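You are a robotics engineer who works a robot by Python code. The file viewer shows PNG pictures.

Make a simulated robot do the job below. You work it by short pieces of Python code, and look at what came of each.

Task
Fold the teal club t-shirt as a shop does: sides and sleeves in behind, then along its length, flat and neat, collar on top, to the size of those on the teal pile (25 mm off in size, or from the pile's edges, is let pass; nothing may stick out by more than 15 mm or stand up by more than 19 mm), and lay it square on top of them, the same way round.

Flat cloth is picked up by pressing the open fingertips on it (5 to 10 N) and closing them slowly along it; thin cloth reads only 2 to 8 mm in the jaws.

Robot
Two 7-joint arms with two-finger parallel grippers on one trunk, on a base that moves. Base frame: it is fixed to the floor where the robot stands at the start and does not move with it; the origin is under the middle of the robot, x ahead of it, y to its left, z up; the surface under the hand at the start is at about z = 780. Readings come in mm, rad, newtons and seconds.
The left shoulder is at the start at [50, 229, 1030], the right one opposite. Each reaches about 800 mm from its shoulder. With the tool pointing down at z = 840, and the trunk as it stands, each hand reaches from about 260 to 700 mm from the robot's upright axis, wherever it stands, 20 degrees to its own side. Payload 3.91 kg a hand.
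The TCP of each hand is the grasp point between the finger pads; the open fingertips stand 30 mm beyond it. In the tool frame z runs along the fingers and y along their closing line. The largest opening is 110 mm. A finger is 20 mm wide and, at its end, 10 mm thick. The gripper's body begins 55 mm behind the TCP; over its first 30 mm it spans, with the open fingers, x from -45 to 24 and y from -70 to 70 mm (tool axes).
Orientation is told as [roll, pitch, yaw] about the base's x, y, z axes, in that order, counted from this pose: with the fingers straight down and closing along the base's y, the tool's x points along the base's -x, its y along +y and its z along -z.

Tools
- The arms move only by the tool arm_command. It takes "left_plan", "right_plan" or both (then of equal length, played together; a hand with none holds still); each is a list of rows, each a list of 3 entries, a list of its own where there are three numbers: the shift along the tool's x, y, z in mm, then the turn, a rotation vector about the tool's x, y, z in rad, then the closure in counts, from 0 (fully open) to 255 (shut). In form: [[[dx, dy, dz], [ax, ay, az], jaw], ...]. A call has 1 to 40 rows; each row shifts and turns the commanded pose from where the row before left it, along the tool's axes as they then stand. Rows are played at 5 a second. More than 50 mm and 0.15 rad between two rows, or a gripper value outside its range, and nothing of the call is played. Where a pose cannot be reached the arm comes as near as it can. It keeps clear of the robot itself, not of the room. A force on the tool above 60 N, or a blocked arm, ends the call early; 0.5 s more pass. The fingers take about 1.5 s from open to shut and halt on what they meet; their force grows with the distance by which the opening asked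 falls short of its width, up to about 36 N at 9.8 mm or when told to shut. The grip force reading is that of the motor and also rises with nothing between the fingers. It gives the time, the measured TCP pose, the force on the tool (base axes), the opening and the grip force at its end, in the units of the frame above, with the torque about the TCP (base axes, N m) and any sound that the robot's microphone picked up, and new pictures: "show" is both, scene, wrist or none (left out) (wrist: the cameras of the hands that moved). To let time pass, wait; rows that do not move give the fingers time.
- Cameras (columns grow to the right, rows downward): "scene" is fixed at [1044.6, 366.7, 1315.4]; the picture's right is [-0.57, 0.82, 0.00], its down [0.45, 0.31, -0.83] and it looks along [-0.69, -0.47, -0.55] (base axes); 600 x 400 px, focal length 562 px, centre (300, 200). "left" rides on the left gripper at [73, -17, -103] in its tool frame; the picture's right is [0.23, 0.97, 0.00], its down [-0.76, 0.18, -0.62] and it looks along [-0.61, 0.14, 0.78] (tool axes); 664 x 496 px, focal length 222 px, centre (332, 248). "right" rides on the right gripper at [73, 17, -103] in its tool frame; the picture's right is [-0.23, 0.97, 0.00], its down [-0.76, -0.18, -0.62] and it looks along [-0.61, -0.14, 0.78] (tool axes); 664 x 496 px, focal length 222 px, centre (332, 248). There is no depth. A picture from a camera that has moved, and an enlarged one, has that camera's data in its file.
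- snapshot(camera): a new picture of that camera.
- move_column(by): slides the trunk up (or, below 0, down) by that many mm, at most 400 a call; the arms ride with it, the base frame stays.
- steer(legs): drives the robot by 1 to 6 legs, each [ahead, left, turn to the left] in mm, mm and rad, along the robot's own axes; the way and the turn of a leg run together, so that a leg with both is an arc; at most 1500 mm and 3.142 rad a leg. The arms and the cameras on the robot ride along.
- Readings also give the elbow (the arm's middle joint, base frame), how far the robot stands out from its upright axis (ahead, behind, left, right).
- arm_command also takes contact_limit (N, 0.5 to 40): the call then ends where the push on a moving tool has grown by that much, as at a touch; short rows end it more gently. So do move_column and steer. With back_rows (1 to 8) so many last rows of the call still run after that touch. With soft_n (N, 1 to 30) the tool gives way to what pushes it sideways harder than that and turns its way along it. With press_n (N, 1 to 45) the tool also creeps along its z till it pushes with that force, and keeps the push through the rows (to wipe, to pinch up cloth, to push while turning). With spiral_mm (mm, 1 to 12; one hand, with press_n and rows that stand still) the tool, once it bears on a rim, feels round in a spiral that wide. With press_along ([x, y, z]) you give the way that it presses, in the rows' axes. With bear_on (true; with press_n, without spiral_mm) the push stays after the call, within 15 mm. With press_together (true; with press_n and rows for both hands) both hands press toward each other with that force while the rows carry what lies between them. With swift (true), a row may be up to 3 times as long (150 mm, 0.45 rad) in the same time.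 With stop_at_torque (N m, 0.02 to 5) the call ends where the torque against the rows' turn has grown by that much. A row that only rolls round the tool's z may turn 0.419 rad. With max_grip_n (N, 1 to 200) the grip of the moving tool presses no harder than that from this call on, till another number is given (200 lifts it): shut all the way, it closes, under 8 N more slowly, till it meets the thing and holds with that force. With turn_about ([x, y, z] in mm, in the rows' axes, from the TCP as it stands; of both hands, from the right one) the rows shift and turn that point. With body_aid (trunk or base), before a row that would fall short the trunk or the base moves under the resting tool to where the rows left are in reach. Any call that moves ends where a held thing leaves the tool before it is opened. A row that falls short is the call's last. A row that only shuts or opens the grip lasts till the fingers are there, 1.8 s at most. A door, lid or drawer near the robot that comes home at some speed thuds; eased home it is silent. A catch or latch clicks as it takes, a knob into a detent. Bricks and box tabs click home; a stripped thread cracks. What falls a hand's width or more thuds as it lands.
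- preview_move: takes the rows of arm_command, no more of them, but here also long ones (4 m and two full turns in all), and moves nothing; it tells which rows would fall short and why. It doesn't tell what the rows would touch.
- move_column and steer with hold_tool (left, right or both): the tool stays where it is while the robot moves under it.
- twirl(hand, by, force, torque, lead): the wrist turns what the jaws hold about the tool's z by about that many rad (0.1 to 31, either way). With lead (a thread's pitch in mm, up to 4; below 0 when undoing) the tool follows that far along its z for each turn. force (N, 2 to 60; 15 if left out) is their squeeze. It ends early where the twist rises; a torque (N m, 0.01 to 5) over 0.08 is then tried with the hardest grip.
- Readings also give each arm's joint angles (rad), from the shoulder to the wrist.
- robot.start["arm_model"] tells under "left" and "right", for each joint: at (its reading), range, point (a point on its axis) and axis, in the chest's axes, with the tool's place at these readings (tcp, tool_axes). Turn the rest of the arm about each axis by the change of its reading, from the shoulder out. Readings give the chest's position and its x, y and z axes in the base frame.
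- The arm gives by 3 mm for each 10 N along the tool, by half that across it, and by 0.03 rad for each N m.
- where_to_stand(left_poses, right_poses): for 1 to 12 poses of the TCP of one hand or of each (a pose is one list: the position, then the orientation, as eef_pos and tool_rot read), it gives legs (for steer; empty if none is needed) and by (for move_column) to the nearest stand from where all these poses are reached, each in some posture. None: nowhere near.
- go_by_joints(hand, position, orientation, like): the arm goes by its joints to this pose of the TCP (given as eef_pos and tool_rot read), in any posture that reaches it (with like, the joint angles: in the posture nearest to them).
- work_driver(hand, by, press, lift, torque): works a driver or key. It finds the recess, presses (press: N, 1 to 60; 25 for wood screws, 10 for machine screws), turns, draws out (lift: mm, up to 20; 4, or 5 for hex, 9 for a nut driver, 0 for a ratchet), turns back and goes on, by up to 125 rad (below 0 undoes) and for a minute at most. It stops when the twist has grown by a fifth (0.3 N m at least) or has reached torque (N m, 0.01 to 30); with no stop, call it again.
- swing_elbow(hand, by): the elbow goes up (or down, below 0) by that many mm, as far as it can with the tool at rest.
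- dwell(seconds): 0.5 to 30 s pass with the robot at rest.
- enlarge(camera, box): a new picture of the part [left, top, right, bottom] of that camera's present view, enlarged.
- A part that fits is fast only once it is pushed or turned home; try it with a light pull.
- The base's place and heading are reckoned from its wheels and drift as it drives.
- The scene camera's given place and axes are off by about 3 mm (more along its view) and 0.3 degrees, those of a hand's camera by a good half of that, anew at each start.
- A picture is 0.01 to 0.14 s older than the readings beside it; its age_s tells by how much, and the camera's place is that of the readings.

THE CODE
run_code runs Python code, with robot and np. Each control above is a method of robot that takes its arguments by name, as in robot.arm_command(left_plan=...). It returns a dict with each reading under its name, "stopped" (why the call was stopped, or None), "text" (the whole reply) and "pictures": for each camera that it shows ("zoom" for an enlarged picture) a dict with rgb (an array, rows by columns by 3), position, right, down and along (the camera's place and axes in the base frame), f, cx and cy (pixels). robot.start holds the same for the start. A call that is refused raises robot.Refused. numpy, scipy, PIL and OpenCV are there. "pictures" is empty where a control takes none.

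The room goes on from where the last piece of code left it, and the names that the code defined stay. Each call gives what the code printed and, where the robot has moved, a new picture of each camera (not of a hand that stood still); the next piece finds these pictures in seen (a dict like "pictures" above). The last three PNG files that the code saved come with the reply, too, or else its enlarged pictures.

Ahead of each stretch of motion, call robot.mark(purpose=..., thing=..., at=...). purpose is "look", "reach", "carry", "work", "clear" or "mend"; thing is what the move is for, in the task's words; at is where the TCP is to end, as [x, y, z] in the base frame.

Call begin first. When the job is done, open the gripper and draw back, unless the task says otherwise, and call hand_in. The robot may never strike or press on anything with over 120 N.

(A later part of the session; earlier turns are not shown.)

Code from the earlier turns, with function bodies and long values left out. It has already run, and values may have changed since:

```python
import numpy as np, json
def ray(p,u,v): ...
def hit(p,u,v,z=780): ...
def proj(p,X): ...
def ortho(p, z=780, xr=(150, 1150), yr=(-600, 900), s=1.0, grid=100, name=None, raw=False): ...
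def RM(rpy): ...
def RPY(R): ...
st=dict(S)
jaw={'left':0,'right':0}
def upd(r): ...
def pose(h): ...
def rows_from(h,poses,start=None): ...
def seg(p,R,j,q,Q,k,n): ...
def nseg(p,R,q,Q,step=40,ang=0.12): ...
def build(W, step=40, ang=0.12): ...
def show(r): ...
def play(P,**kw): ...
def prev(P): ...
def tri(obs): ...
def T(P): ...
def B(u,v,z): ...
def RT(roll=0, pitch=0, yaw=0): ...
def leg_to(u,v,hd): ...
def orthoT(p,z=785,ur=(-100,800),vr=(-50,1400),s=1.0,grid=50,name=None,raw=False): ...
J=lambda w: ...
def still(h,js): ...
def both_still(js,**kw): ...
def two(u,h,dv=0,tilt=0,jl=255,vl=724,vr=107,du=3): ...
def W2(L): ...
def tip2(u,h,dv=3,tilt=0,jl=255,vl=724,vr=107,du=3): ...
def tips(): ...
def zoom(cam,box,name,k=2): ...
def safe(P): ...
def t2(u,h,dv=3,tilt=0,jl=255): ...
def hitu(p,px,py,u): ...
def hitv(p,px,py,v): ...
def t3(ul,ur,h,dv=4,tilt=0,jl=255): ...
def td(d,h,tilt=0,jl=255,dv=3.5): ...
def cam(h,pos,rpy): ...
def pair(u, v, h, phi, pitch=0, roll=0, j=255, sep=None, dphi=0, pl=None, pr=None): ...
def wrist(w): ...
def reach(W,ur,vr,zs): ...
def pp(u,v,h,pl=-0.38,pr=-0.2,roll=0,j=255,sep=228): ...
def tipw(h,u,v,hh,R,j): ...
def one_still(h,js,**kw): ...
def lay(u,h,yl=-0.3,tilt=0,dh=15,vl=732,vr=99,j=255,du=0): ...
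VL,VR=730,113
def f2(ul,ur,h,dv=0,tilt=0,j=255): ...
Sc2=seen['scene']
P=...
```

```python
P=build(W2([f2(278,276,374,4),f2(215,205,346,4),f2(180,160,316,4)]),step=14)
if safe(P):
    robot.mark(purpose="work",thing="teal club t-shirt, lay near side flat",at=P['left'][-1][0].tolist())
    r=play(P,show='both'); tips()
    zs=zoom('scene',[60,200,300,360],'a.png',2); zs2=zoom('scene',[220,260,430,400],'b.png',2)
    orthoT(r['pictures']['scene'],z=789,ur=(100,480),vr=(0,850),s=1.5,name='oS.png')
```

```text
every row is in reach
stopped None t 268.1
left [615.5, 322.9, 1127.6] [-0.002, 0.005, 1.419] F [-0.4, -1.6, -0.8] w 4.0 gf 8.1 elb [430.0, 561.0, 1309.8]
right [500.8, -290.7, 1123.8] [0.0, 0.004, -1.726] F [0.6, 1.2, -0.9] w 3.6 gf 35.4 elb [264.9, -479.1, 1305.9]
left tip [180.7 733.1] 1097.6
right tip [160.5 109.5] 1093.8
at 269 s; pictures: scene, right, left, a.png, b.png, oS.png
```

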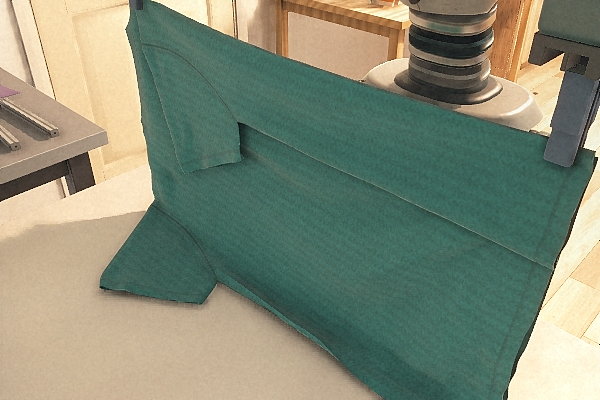

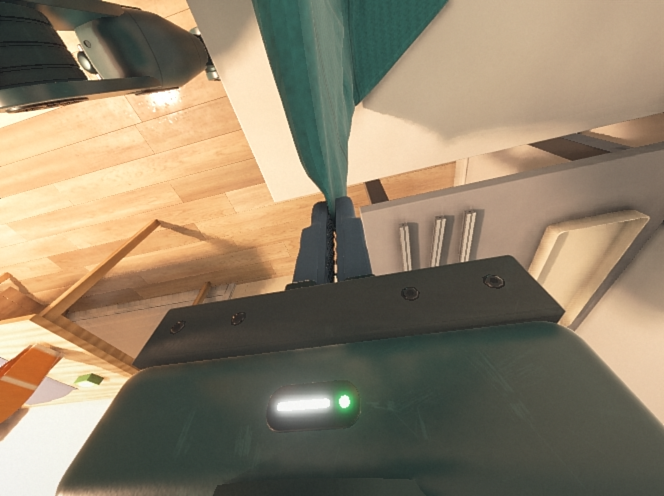

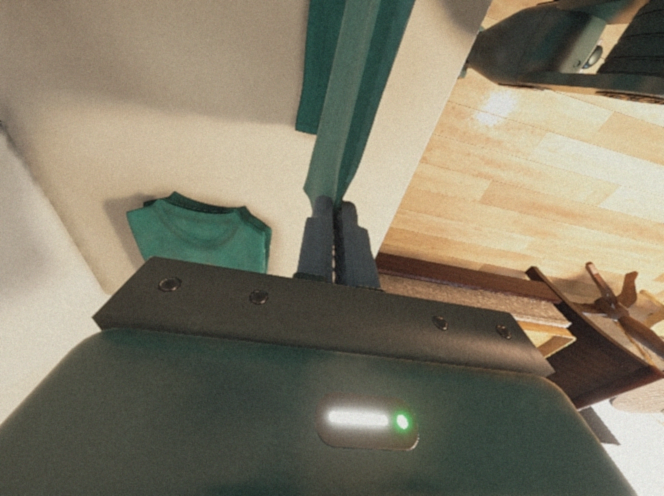

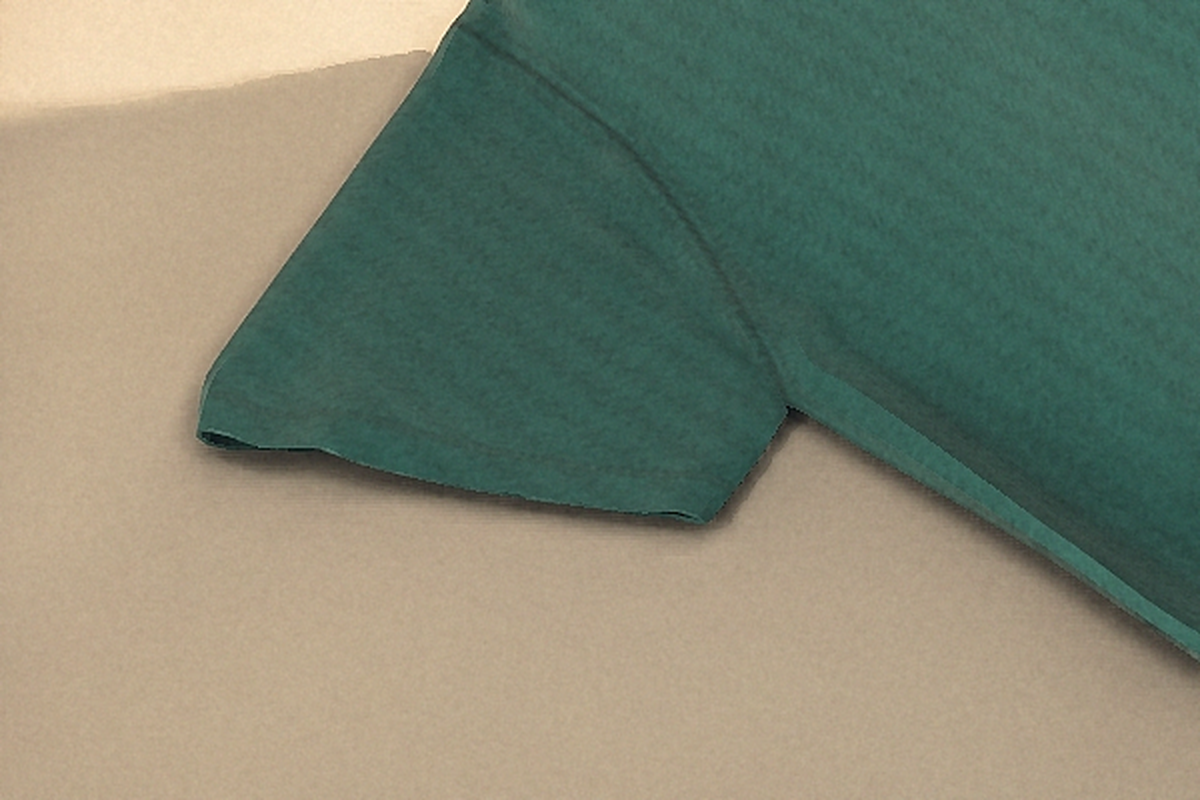

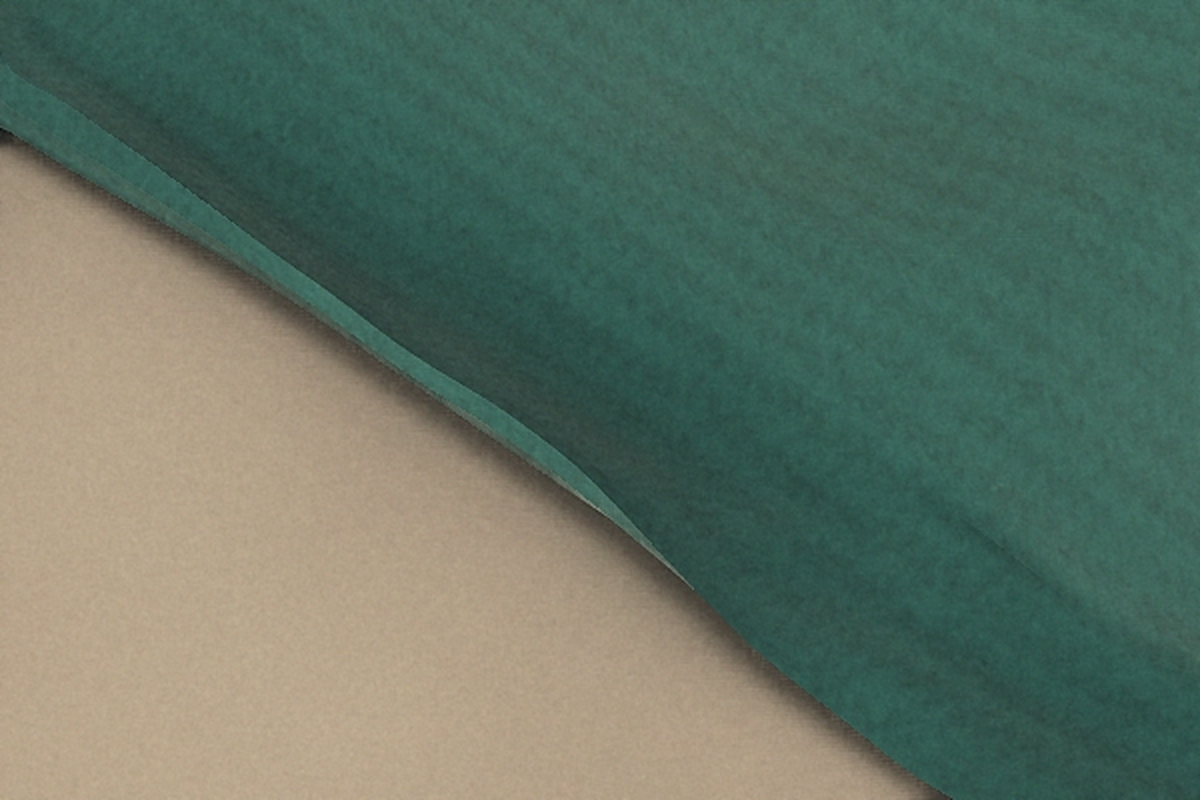

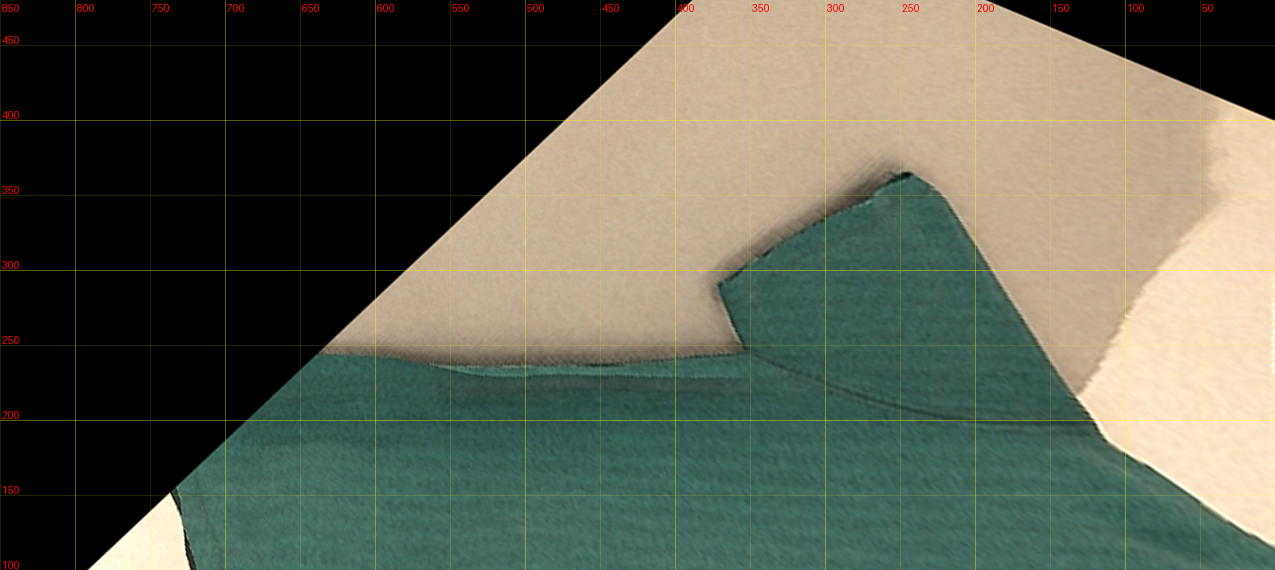

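```python
import inspect
print(tips())
s=robot.snapshot(camera='scene')
from PIL import Image
Image.fromarray(s['pictures']['scene']['rgb']).resize((1200,800),Image.LANCZOS).save('sc.png')
for c in ['left','right']:
    s=robot.snapshot(camera=c)
    Image.fromarray(s['pictures'][c]['rgb']).save(c+'.png')
```

```text
left tip [180.7 733.1] 1097.6
right tip [160.5 109.5] 1093.8
None
at 270 s; pictures: sc.png, left.png, right.png
```

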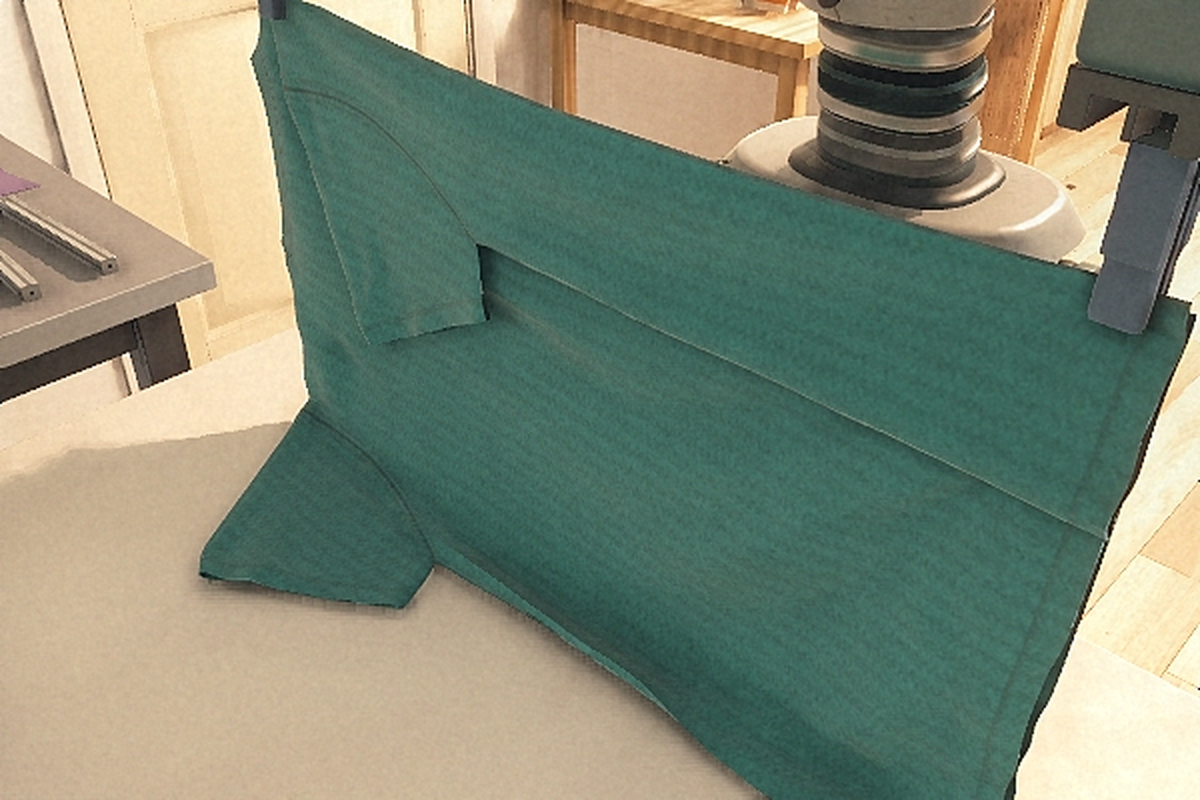

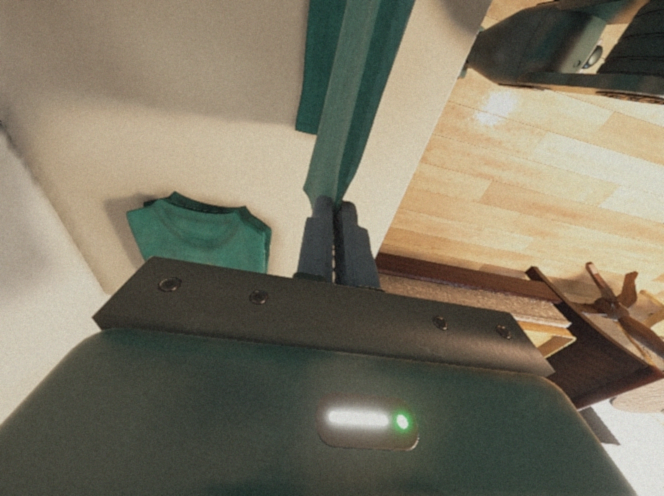

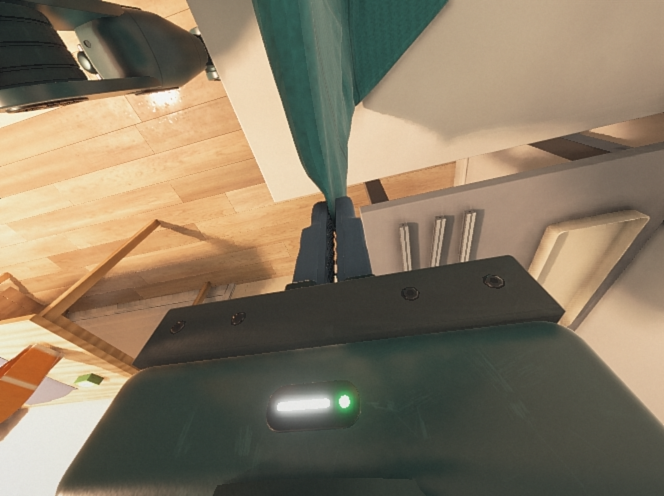

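```python
W=W2([f2(135,117,285,4,0.09),f2(98,82,255,4,0.18)])
P=build(W,step=20,ang=0.08)
if safe(P):
    robot.mark(purpose='work',thing='teal club t-shirt',at=[float(x) for x in W['left'][-1][0]])
    r=play(P,show='both'); tips()
    p=r['pictures']['scene']
    Image.fromarray(p['rgb']).resize((1200,800),Image.LANCZOS).save('sc.png')
    orthoT(p,z=789,ur=(0,500),vr=(0,850),s=1.4,name='o.png')
```

```text
every row is in reach
stopped None t 271.5
left [538.4, 335.9, 1067.6] [0.18, -0.002, 1.419] F [0.0, -1.5, -0.6] w 4.0 gf 8.8 elb [399.8, 576.0, 1275.9]
right [427.7, -280.5, 1063.2] [-0.181, 0.002, -1.719] F [0.2, 1.3, -0.5] w 3.6 gf 35.9 elb [236.1, -483.0, 1274.1]
left tip [ 97.1 734.5] 1038.1
right tip [ 81.3 108.4] 1033.7
at 272 s; pictures: scene, right, left, sc.png, o.png
```

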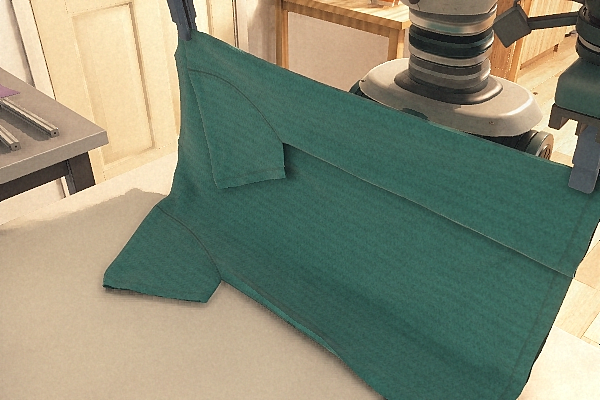

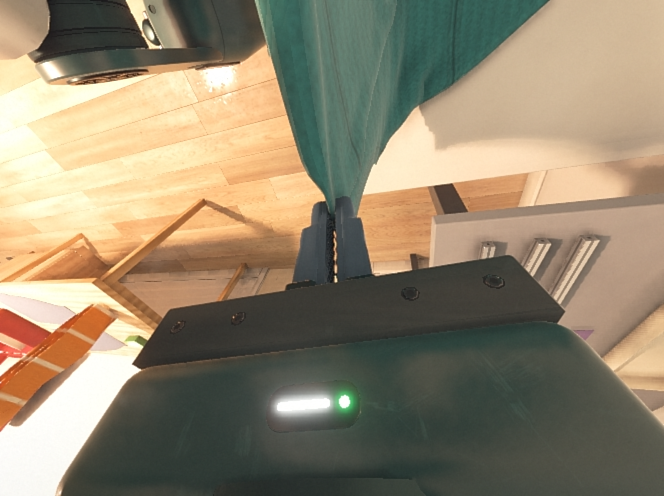

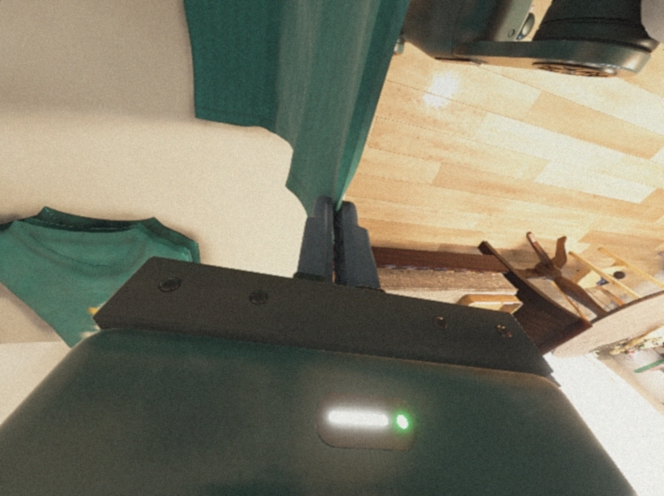

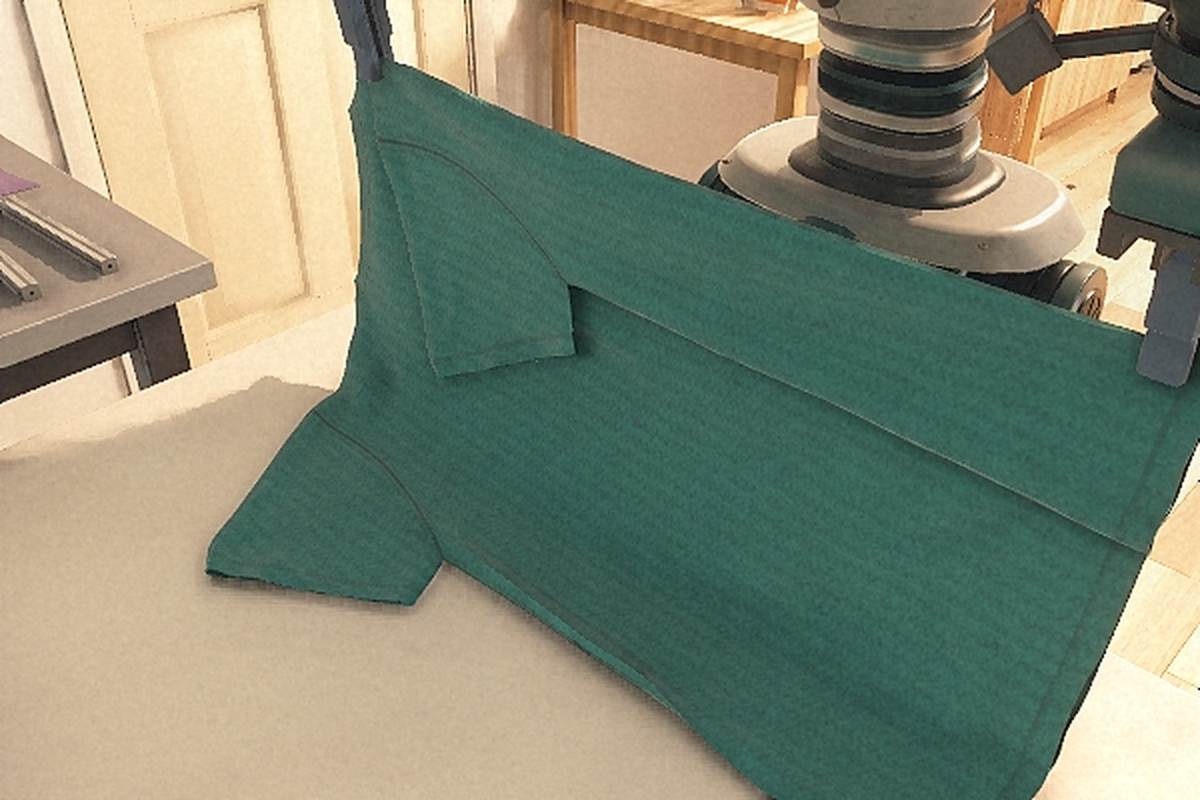

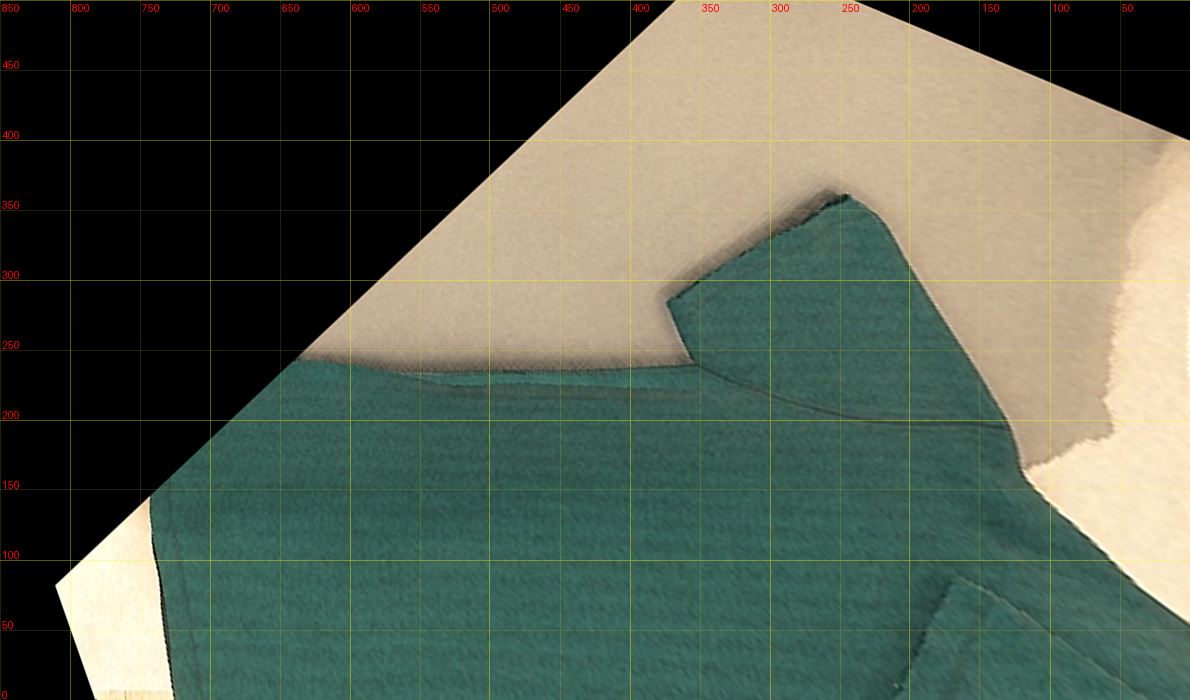

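```python
print(jaw, st['left_finger_force'], st['left_grip_width'])
print(r['text'][:1500])
pl=seen['left']
orthoT(pl,z=786,ur=(0,600),vr=(400,1350),s=1.2,name='ol.png')
pr=seen['right']
orthoT(pr,z=786,ur=(0,500),vr=(0,600),s=1.4,name='or.png')
```

```text
{'left': 255.0, 'right': 255.0} 8.8 4.0
clock: 271.5
left_eef_pos: [538.4, 335.9, 1067.6]
left_tool_rot: [0.18, -0.002, 1.419]
left_wrist_force: [0.0, -1.5, -0.6]
left_torque: [0.0, 0.03, 0.01]
left_grip_width: 4.0
left_finger_force: 8.8
left_joint angles: [2.119, 1.466, -2.166, 2.358, -1.431, 1.614, -0.698]
left_elbow: [399.8, 576.0, 1275.9]
right_eef_pos: [427.7, -280.5, 1063.2]
right_tool_rot: [-0.181, 0.002, -1.719]
right_wrist_force: [0.2, 1.3, -0.5]
right_torque: [0.03, -0.07, 0.0]
right_grip_width: 3.6
right_finger_force: 35.9
right_joint angles: [2.107, 1.478, -2.168, 2.428, -1.442, 1.6, -0.641]
right_elbow: [236.1, -483.0, 1274.1]
left joints allow a turn about the tool's z of: [2.269, -3.665]
right joints allow a turn about the tool's z of: [3.665, -2.269]
trunk travel left (down, up): [-481.0, 22.0]
robot x, y, heading: [226.0, 58.4, -0.153]
stands out: [360.0, 300.0, 600.0, 600.0]
chest position: [223.0, 61.4, 1260.5]
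chest axes: [[0.9886, -0.1503, 0.0001], [0.1503, 0.9886, 0.0], [-0.0001, 0.0, 1.0]]
stops so far: 1
at 272 s; pictures: ol.png, or.png
```

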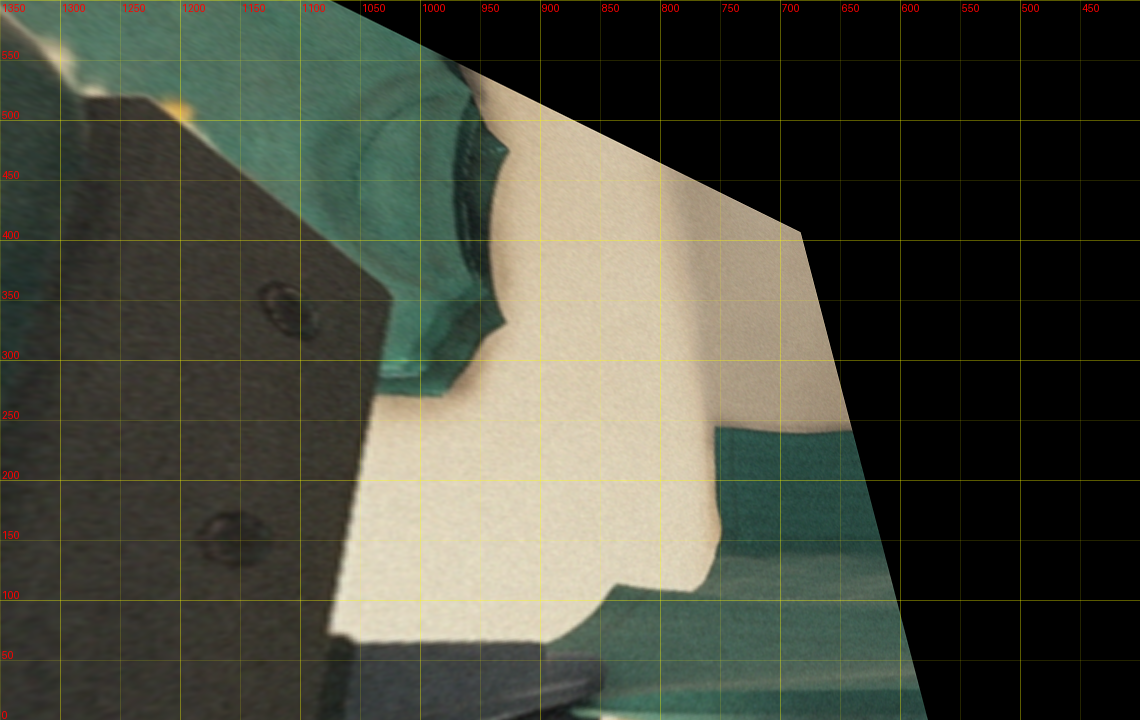

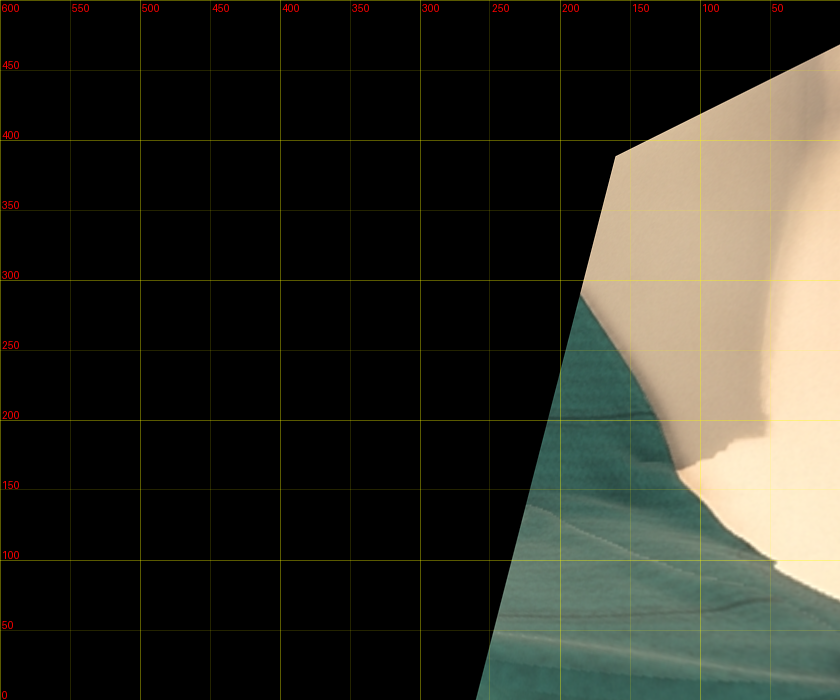

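```python
UL,UR=136,131
def fz(d,h,dv=4,tilt=0,j=255): return f2(UL+d,UR+d,h,dv,tilt,j)
W=W2([fz(-10,244,4,0.12),fz(45,235,4,0.05),fz(95,204,4,0.05),fz(160,110,4,0.2)])
P=build(W,step=20,ang=0.08)
if safe(P):
    robot.mark(purpose='work',thing='teal club t-shirt',at=[float(x) for x in W['left'][-1][0]])
    r=play(P,show='both'); tips()
    p=r['pictures']['scene']
    Image.fromarray(p['rgb']).resize((1200,800),Image.LANCZOS).save('sc.png')
    orthoT(p,z=789,ur=(0,500),vr=(0,850),s=1.4,name='o.png')
```

```text
every row is in reach
stopped None t 275.5
left [734.7, 304.8, 920.7] [0.201, -0.002, 1.419] F [-0.4, -0.5, -0.5] w 4.0 gf 8.0 elb [562.1, 457.0, 1252.9]
right [635.3, -312.7, 917.0] [-0.196, -0.003, -1.726] F [-0.2, 0.7, -0.5] w 3.6 gf 35.7 elb [429.8, -416.9, 1251.1]
left tip [295.2 733.6] 891.3
right tip [291. 108.] 887.6
at 276 s; pictures: scene, right, left, sc.png, o.png
```

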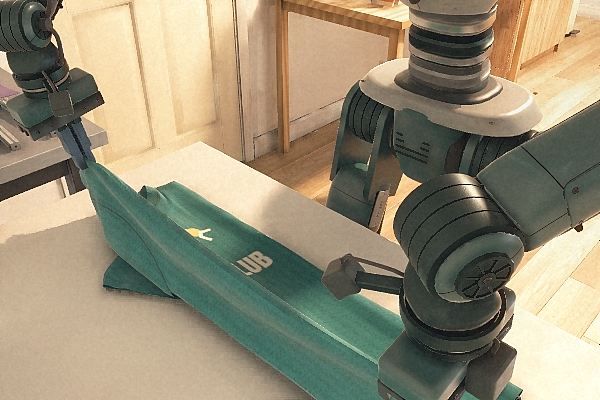

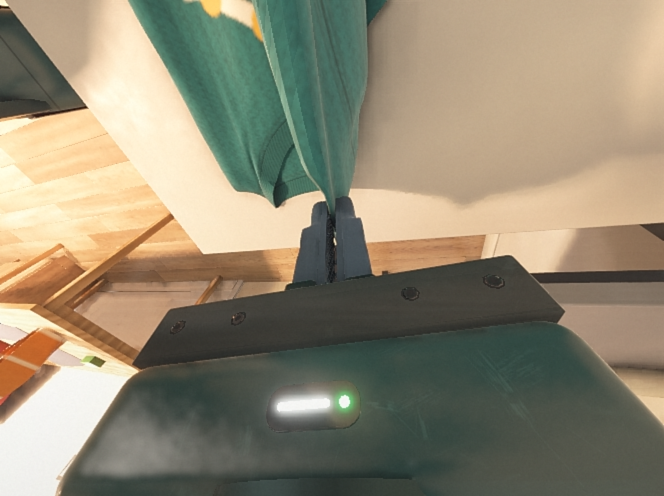

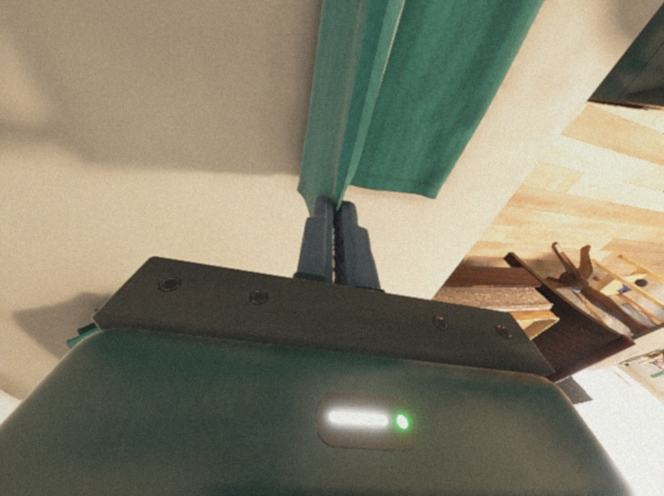

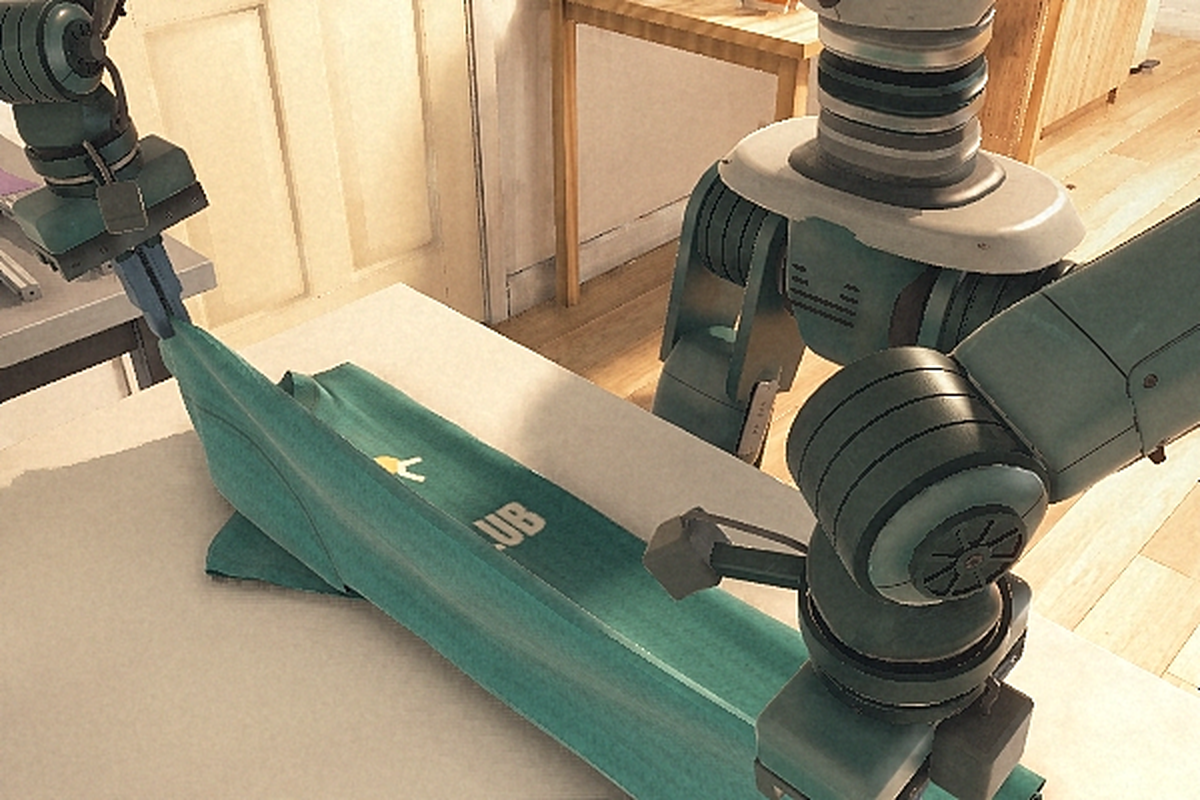

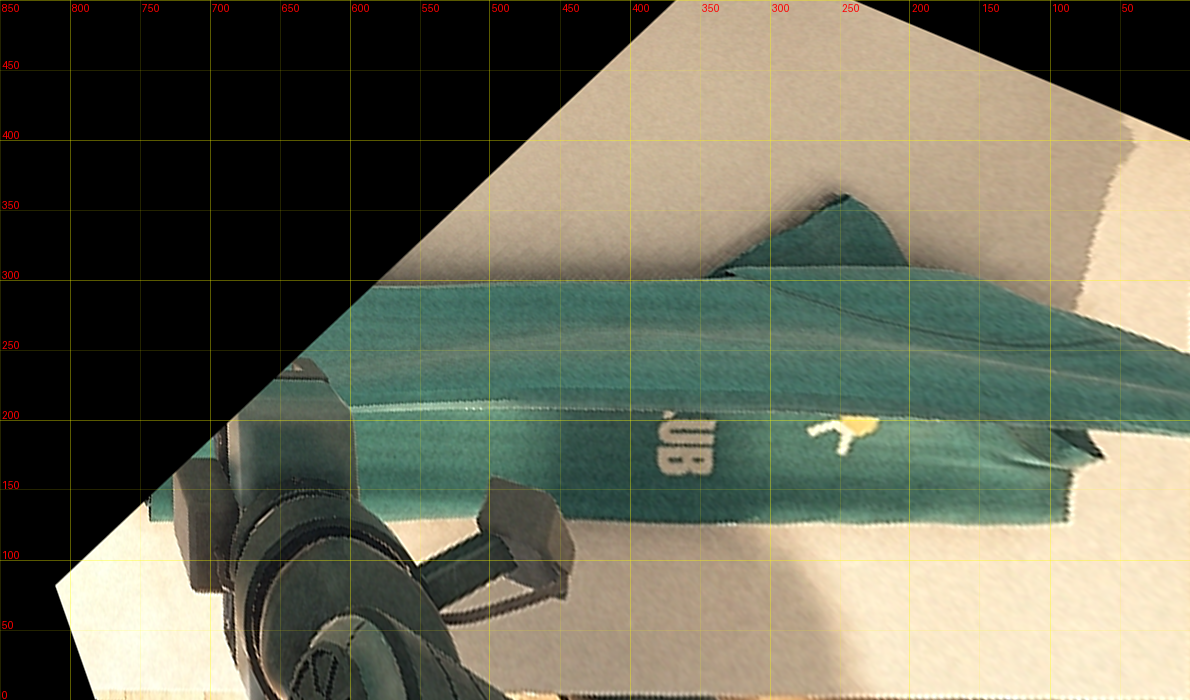

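```python
robot.mark(purpose='work',thing='teal club t-shirt',at=[float(x) for x in fz(238,38,5,0.25)[0][0]])
r=upd(robot.move_column(by=-220,hold_tool='both')); show(r); tips()
W=W2([fz(164,93,5,0.3),fz(208,72,5,0.33),fz(236,38,5,0.25)])
P=build(W,step=15,ang=0.08)
if safe(P):
    r=play(P,show='both'); tips()
    p=r['pictures']['scene']
    Image.fromarray(p['rgb']).resize((1200,800),Image.LANCZOS).save('sc.png')
    orthoT(p,z=795,ur=(0,500),vr=(0,850),s=1.4,name='o.png')
```

```text
stopped None t 279.4
left [735.7, 305.5, 921.1] [0.201, 0.003, 1.421] F [-0.5, -0.7, -0.8] w 4.0 gf 8.5 elb [532.0, 479.0, 1124.0]
right [636.1, -313.1, 918.0] [-0.202, -0.005, -1.728] F [0.4, 0.9, -0.3] w 3.6 gf 36.5 elb [394.9, -429.0, 1122.1]
left tip [296.1 734.3] 891.7
right tip [291.6 107.7] 888.6
every row is in reach
stopped None t 281.8
left [812.3, 294.0, 848.4] [0.25, -0.001, 1.415] F [-0.5, -0.6, 0.0] w 4.0 gf 8.3 elb [587.9, 407.2, 1084.0]
right [712.0, -323.8, 843.9] [-0.25, -0.003, -1.721] F [0.0, 0.7, -0.3] w 3.6 gf 36.2 elb [467.0, -379.0, 1082.0]
left tip [372.1 734.7] 819.3
right tip [366.9 108.7] 814.8
at 282 s; pictures: scene, right, left, sc.png, o.png
```

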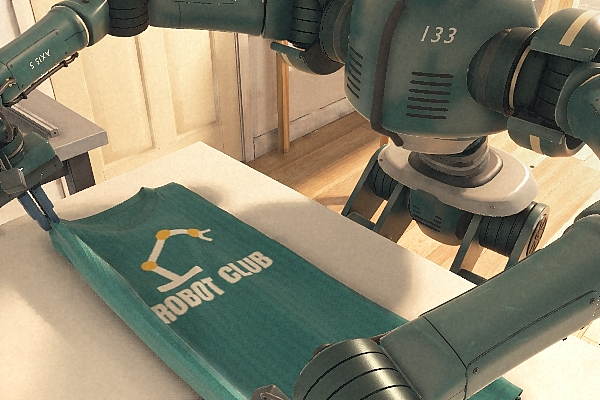

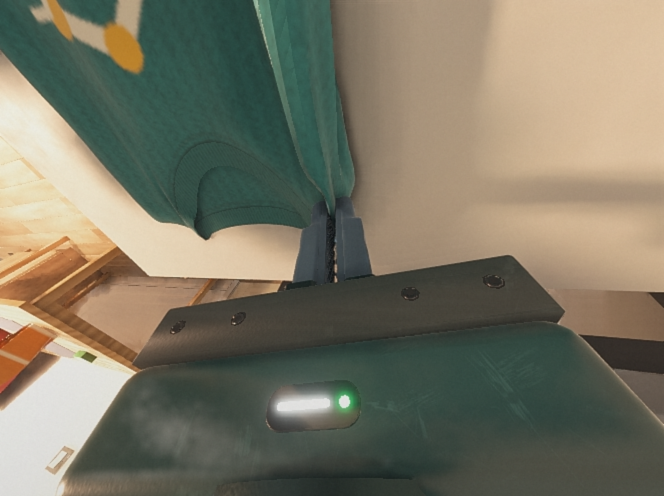

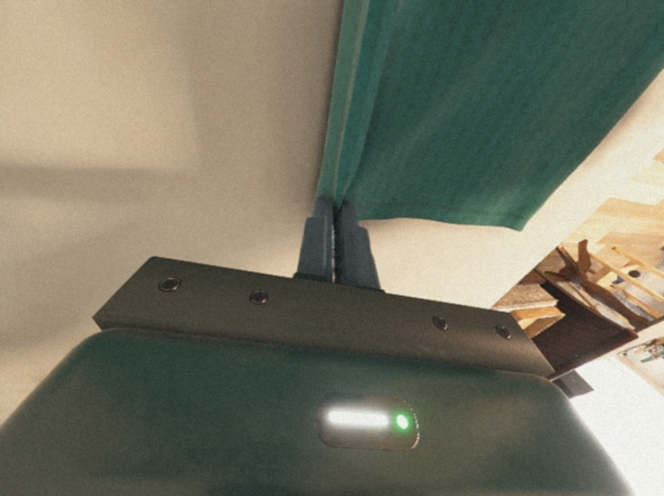

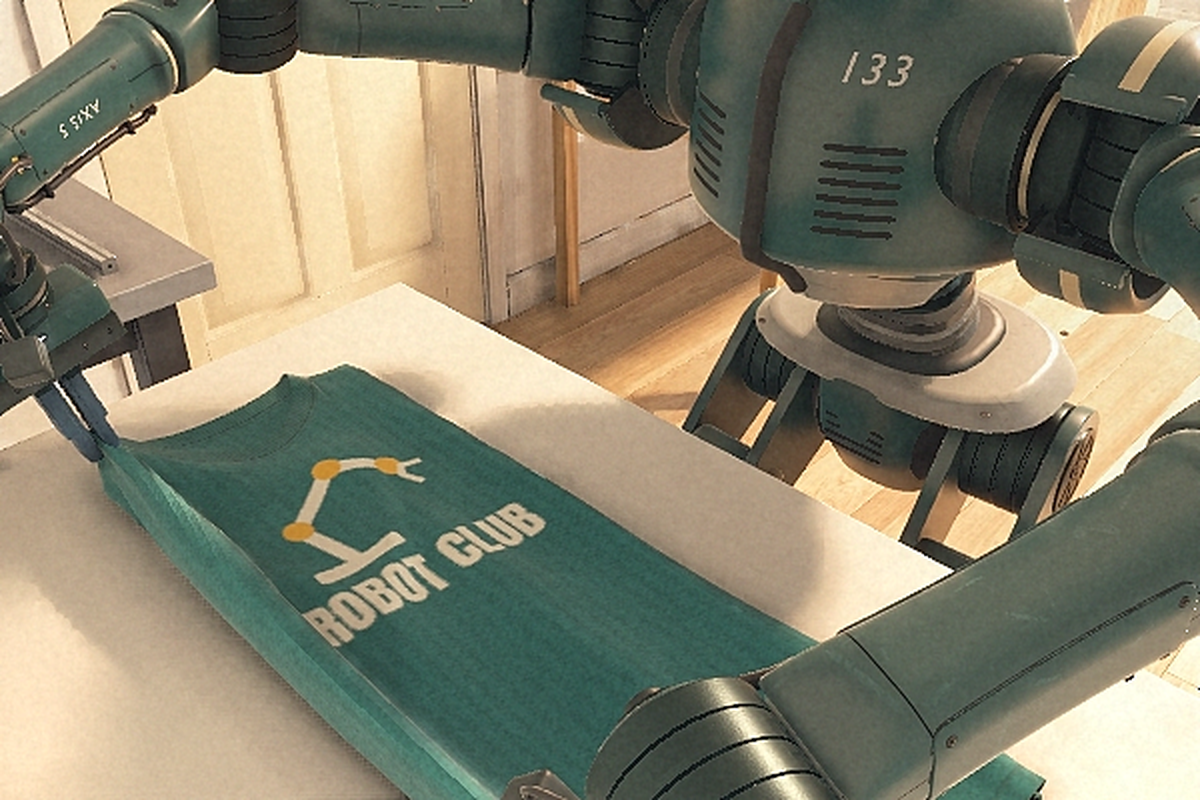

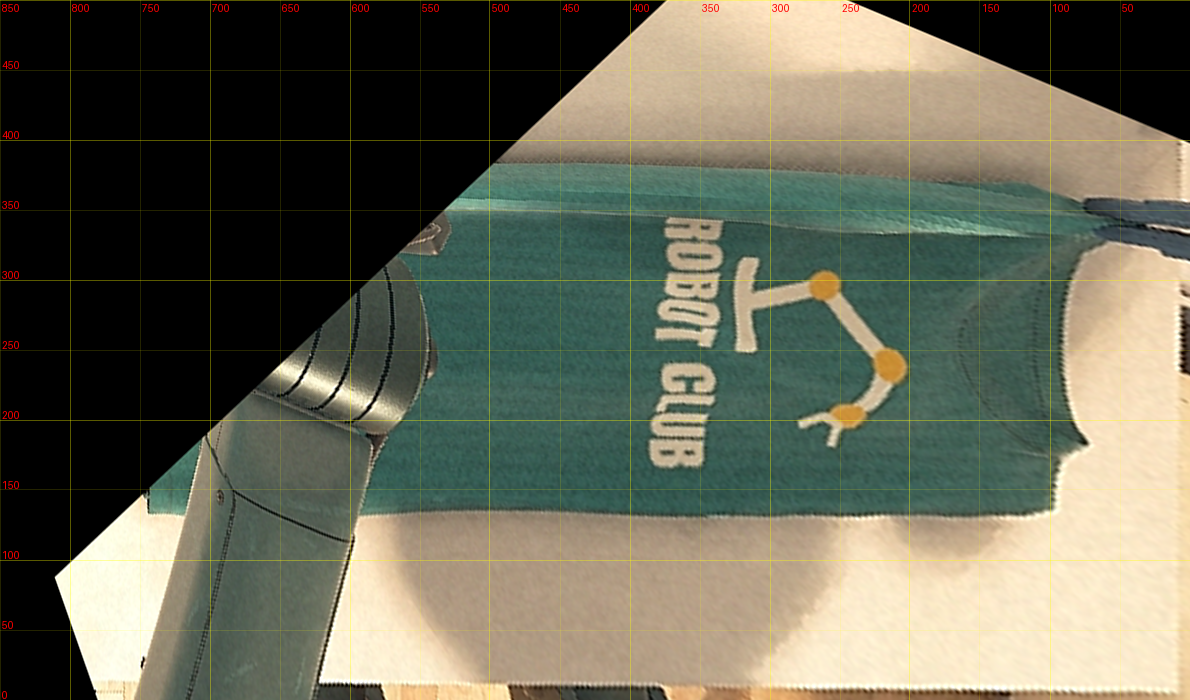

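```python
W=W2([fz(245,22,5,0.22),fz(250,10,4,0.2)])
P=build(W,step=10,ang=0.08)
if safe(P):
    robot.mark(purpose='work',thing='teal club t-shirt',at=[float(x) for x in W['left'][-1][0]])
    r=play(P,show='both'); tips()
    p=r['pictures']['scene']
    Image.fromarray(p['rgb']).resize((1200,800),Image.LANCZOS).save('sc.png')
    orthoT(p,z=792,ur=(0,500),vr=(0,850),s=1.4,name='o.png')
W=W2([fz(257,10,4,0.2,J(20)),fz(266,11,4,0.2,J(40)),fz(272,14,4,0.18,J(50)),fz(276,60,4,0.1,J(50)),fz(270,120,4,0.0,J(50))])
P=build(W,step=25,ang=0.08); print(safe(P))
```

```text
every row is in reach
stopped None t 283.0
left [824.0, 291.7, 821.6] [0.204, 0.0, 1.417] F [-0.7, -0.3, -0.2] w 4.0 gf 8.5 elb [591.9, 401.0, 1070.0]
right [724.4, -325.6, 817.9] [-0.197, 0.003, -1.721] F [-0.2, 0.5, 0.4] w 3.6 gf 36.0 elb [471.0, -376.1, 1069.1]
left tip [385.3 734.2] 792.2
right tip [381. 109.] 788.5
every row is in reach
True
at 283 s; pictures: scene, right, left, sc.png, o.png
```

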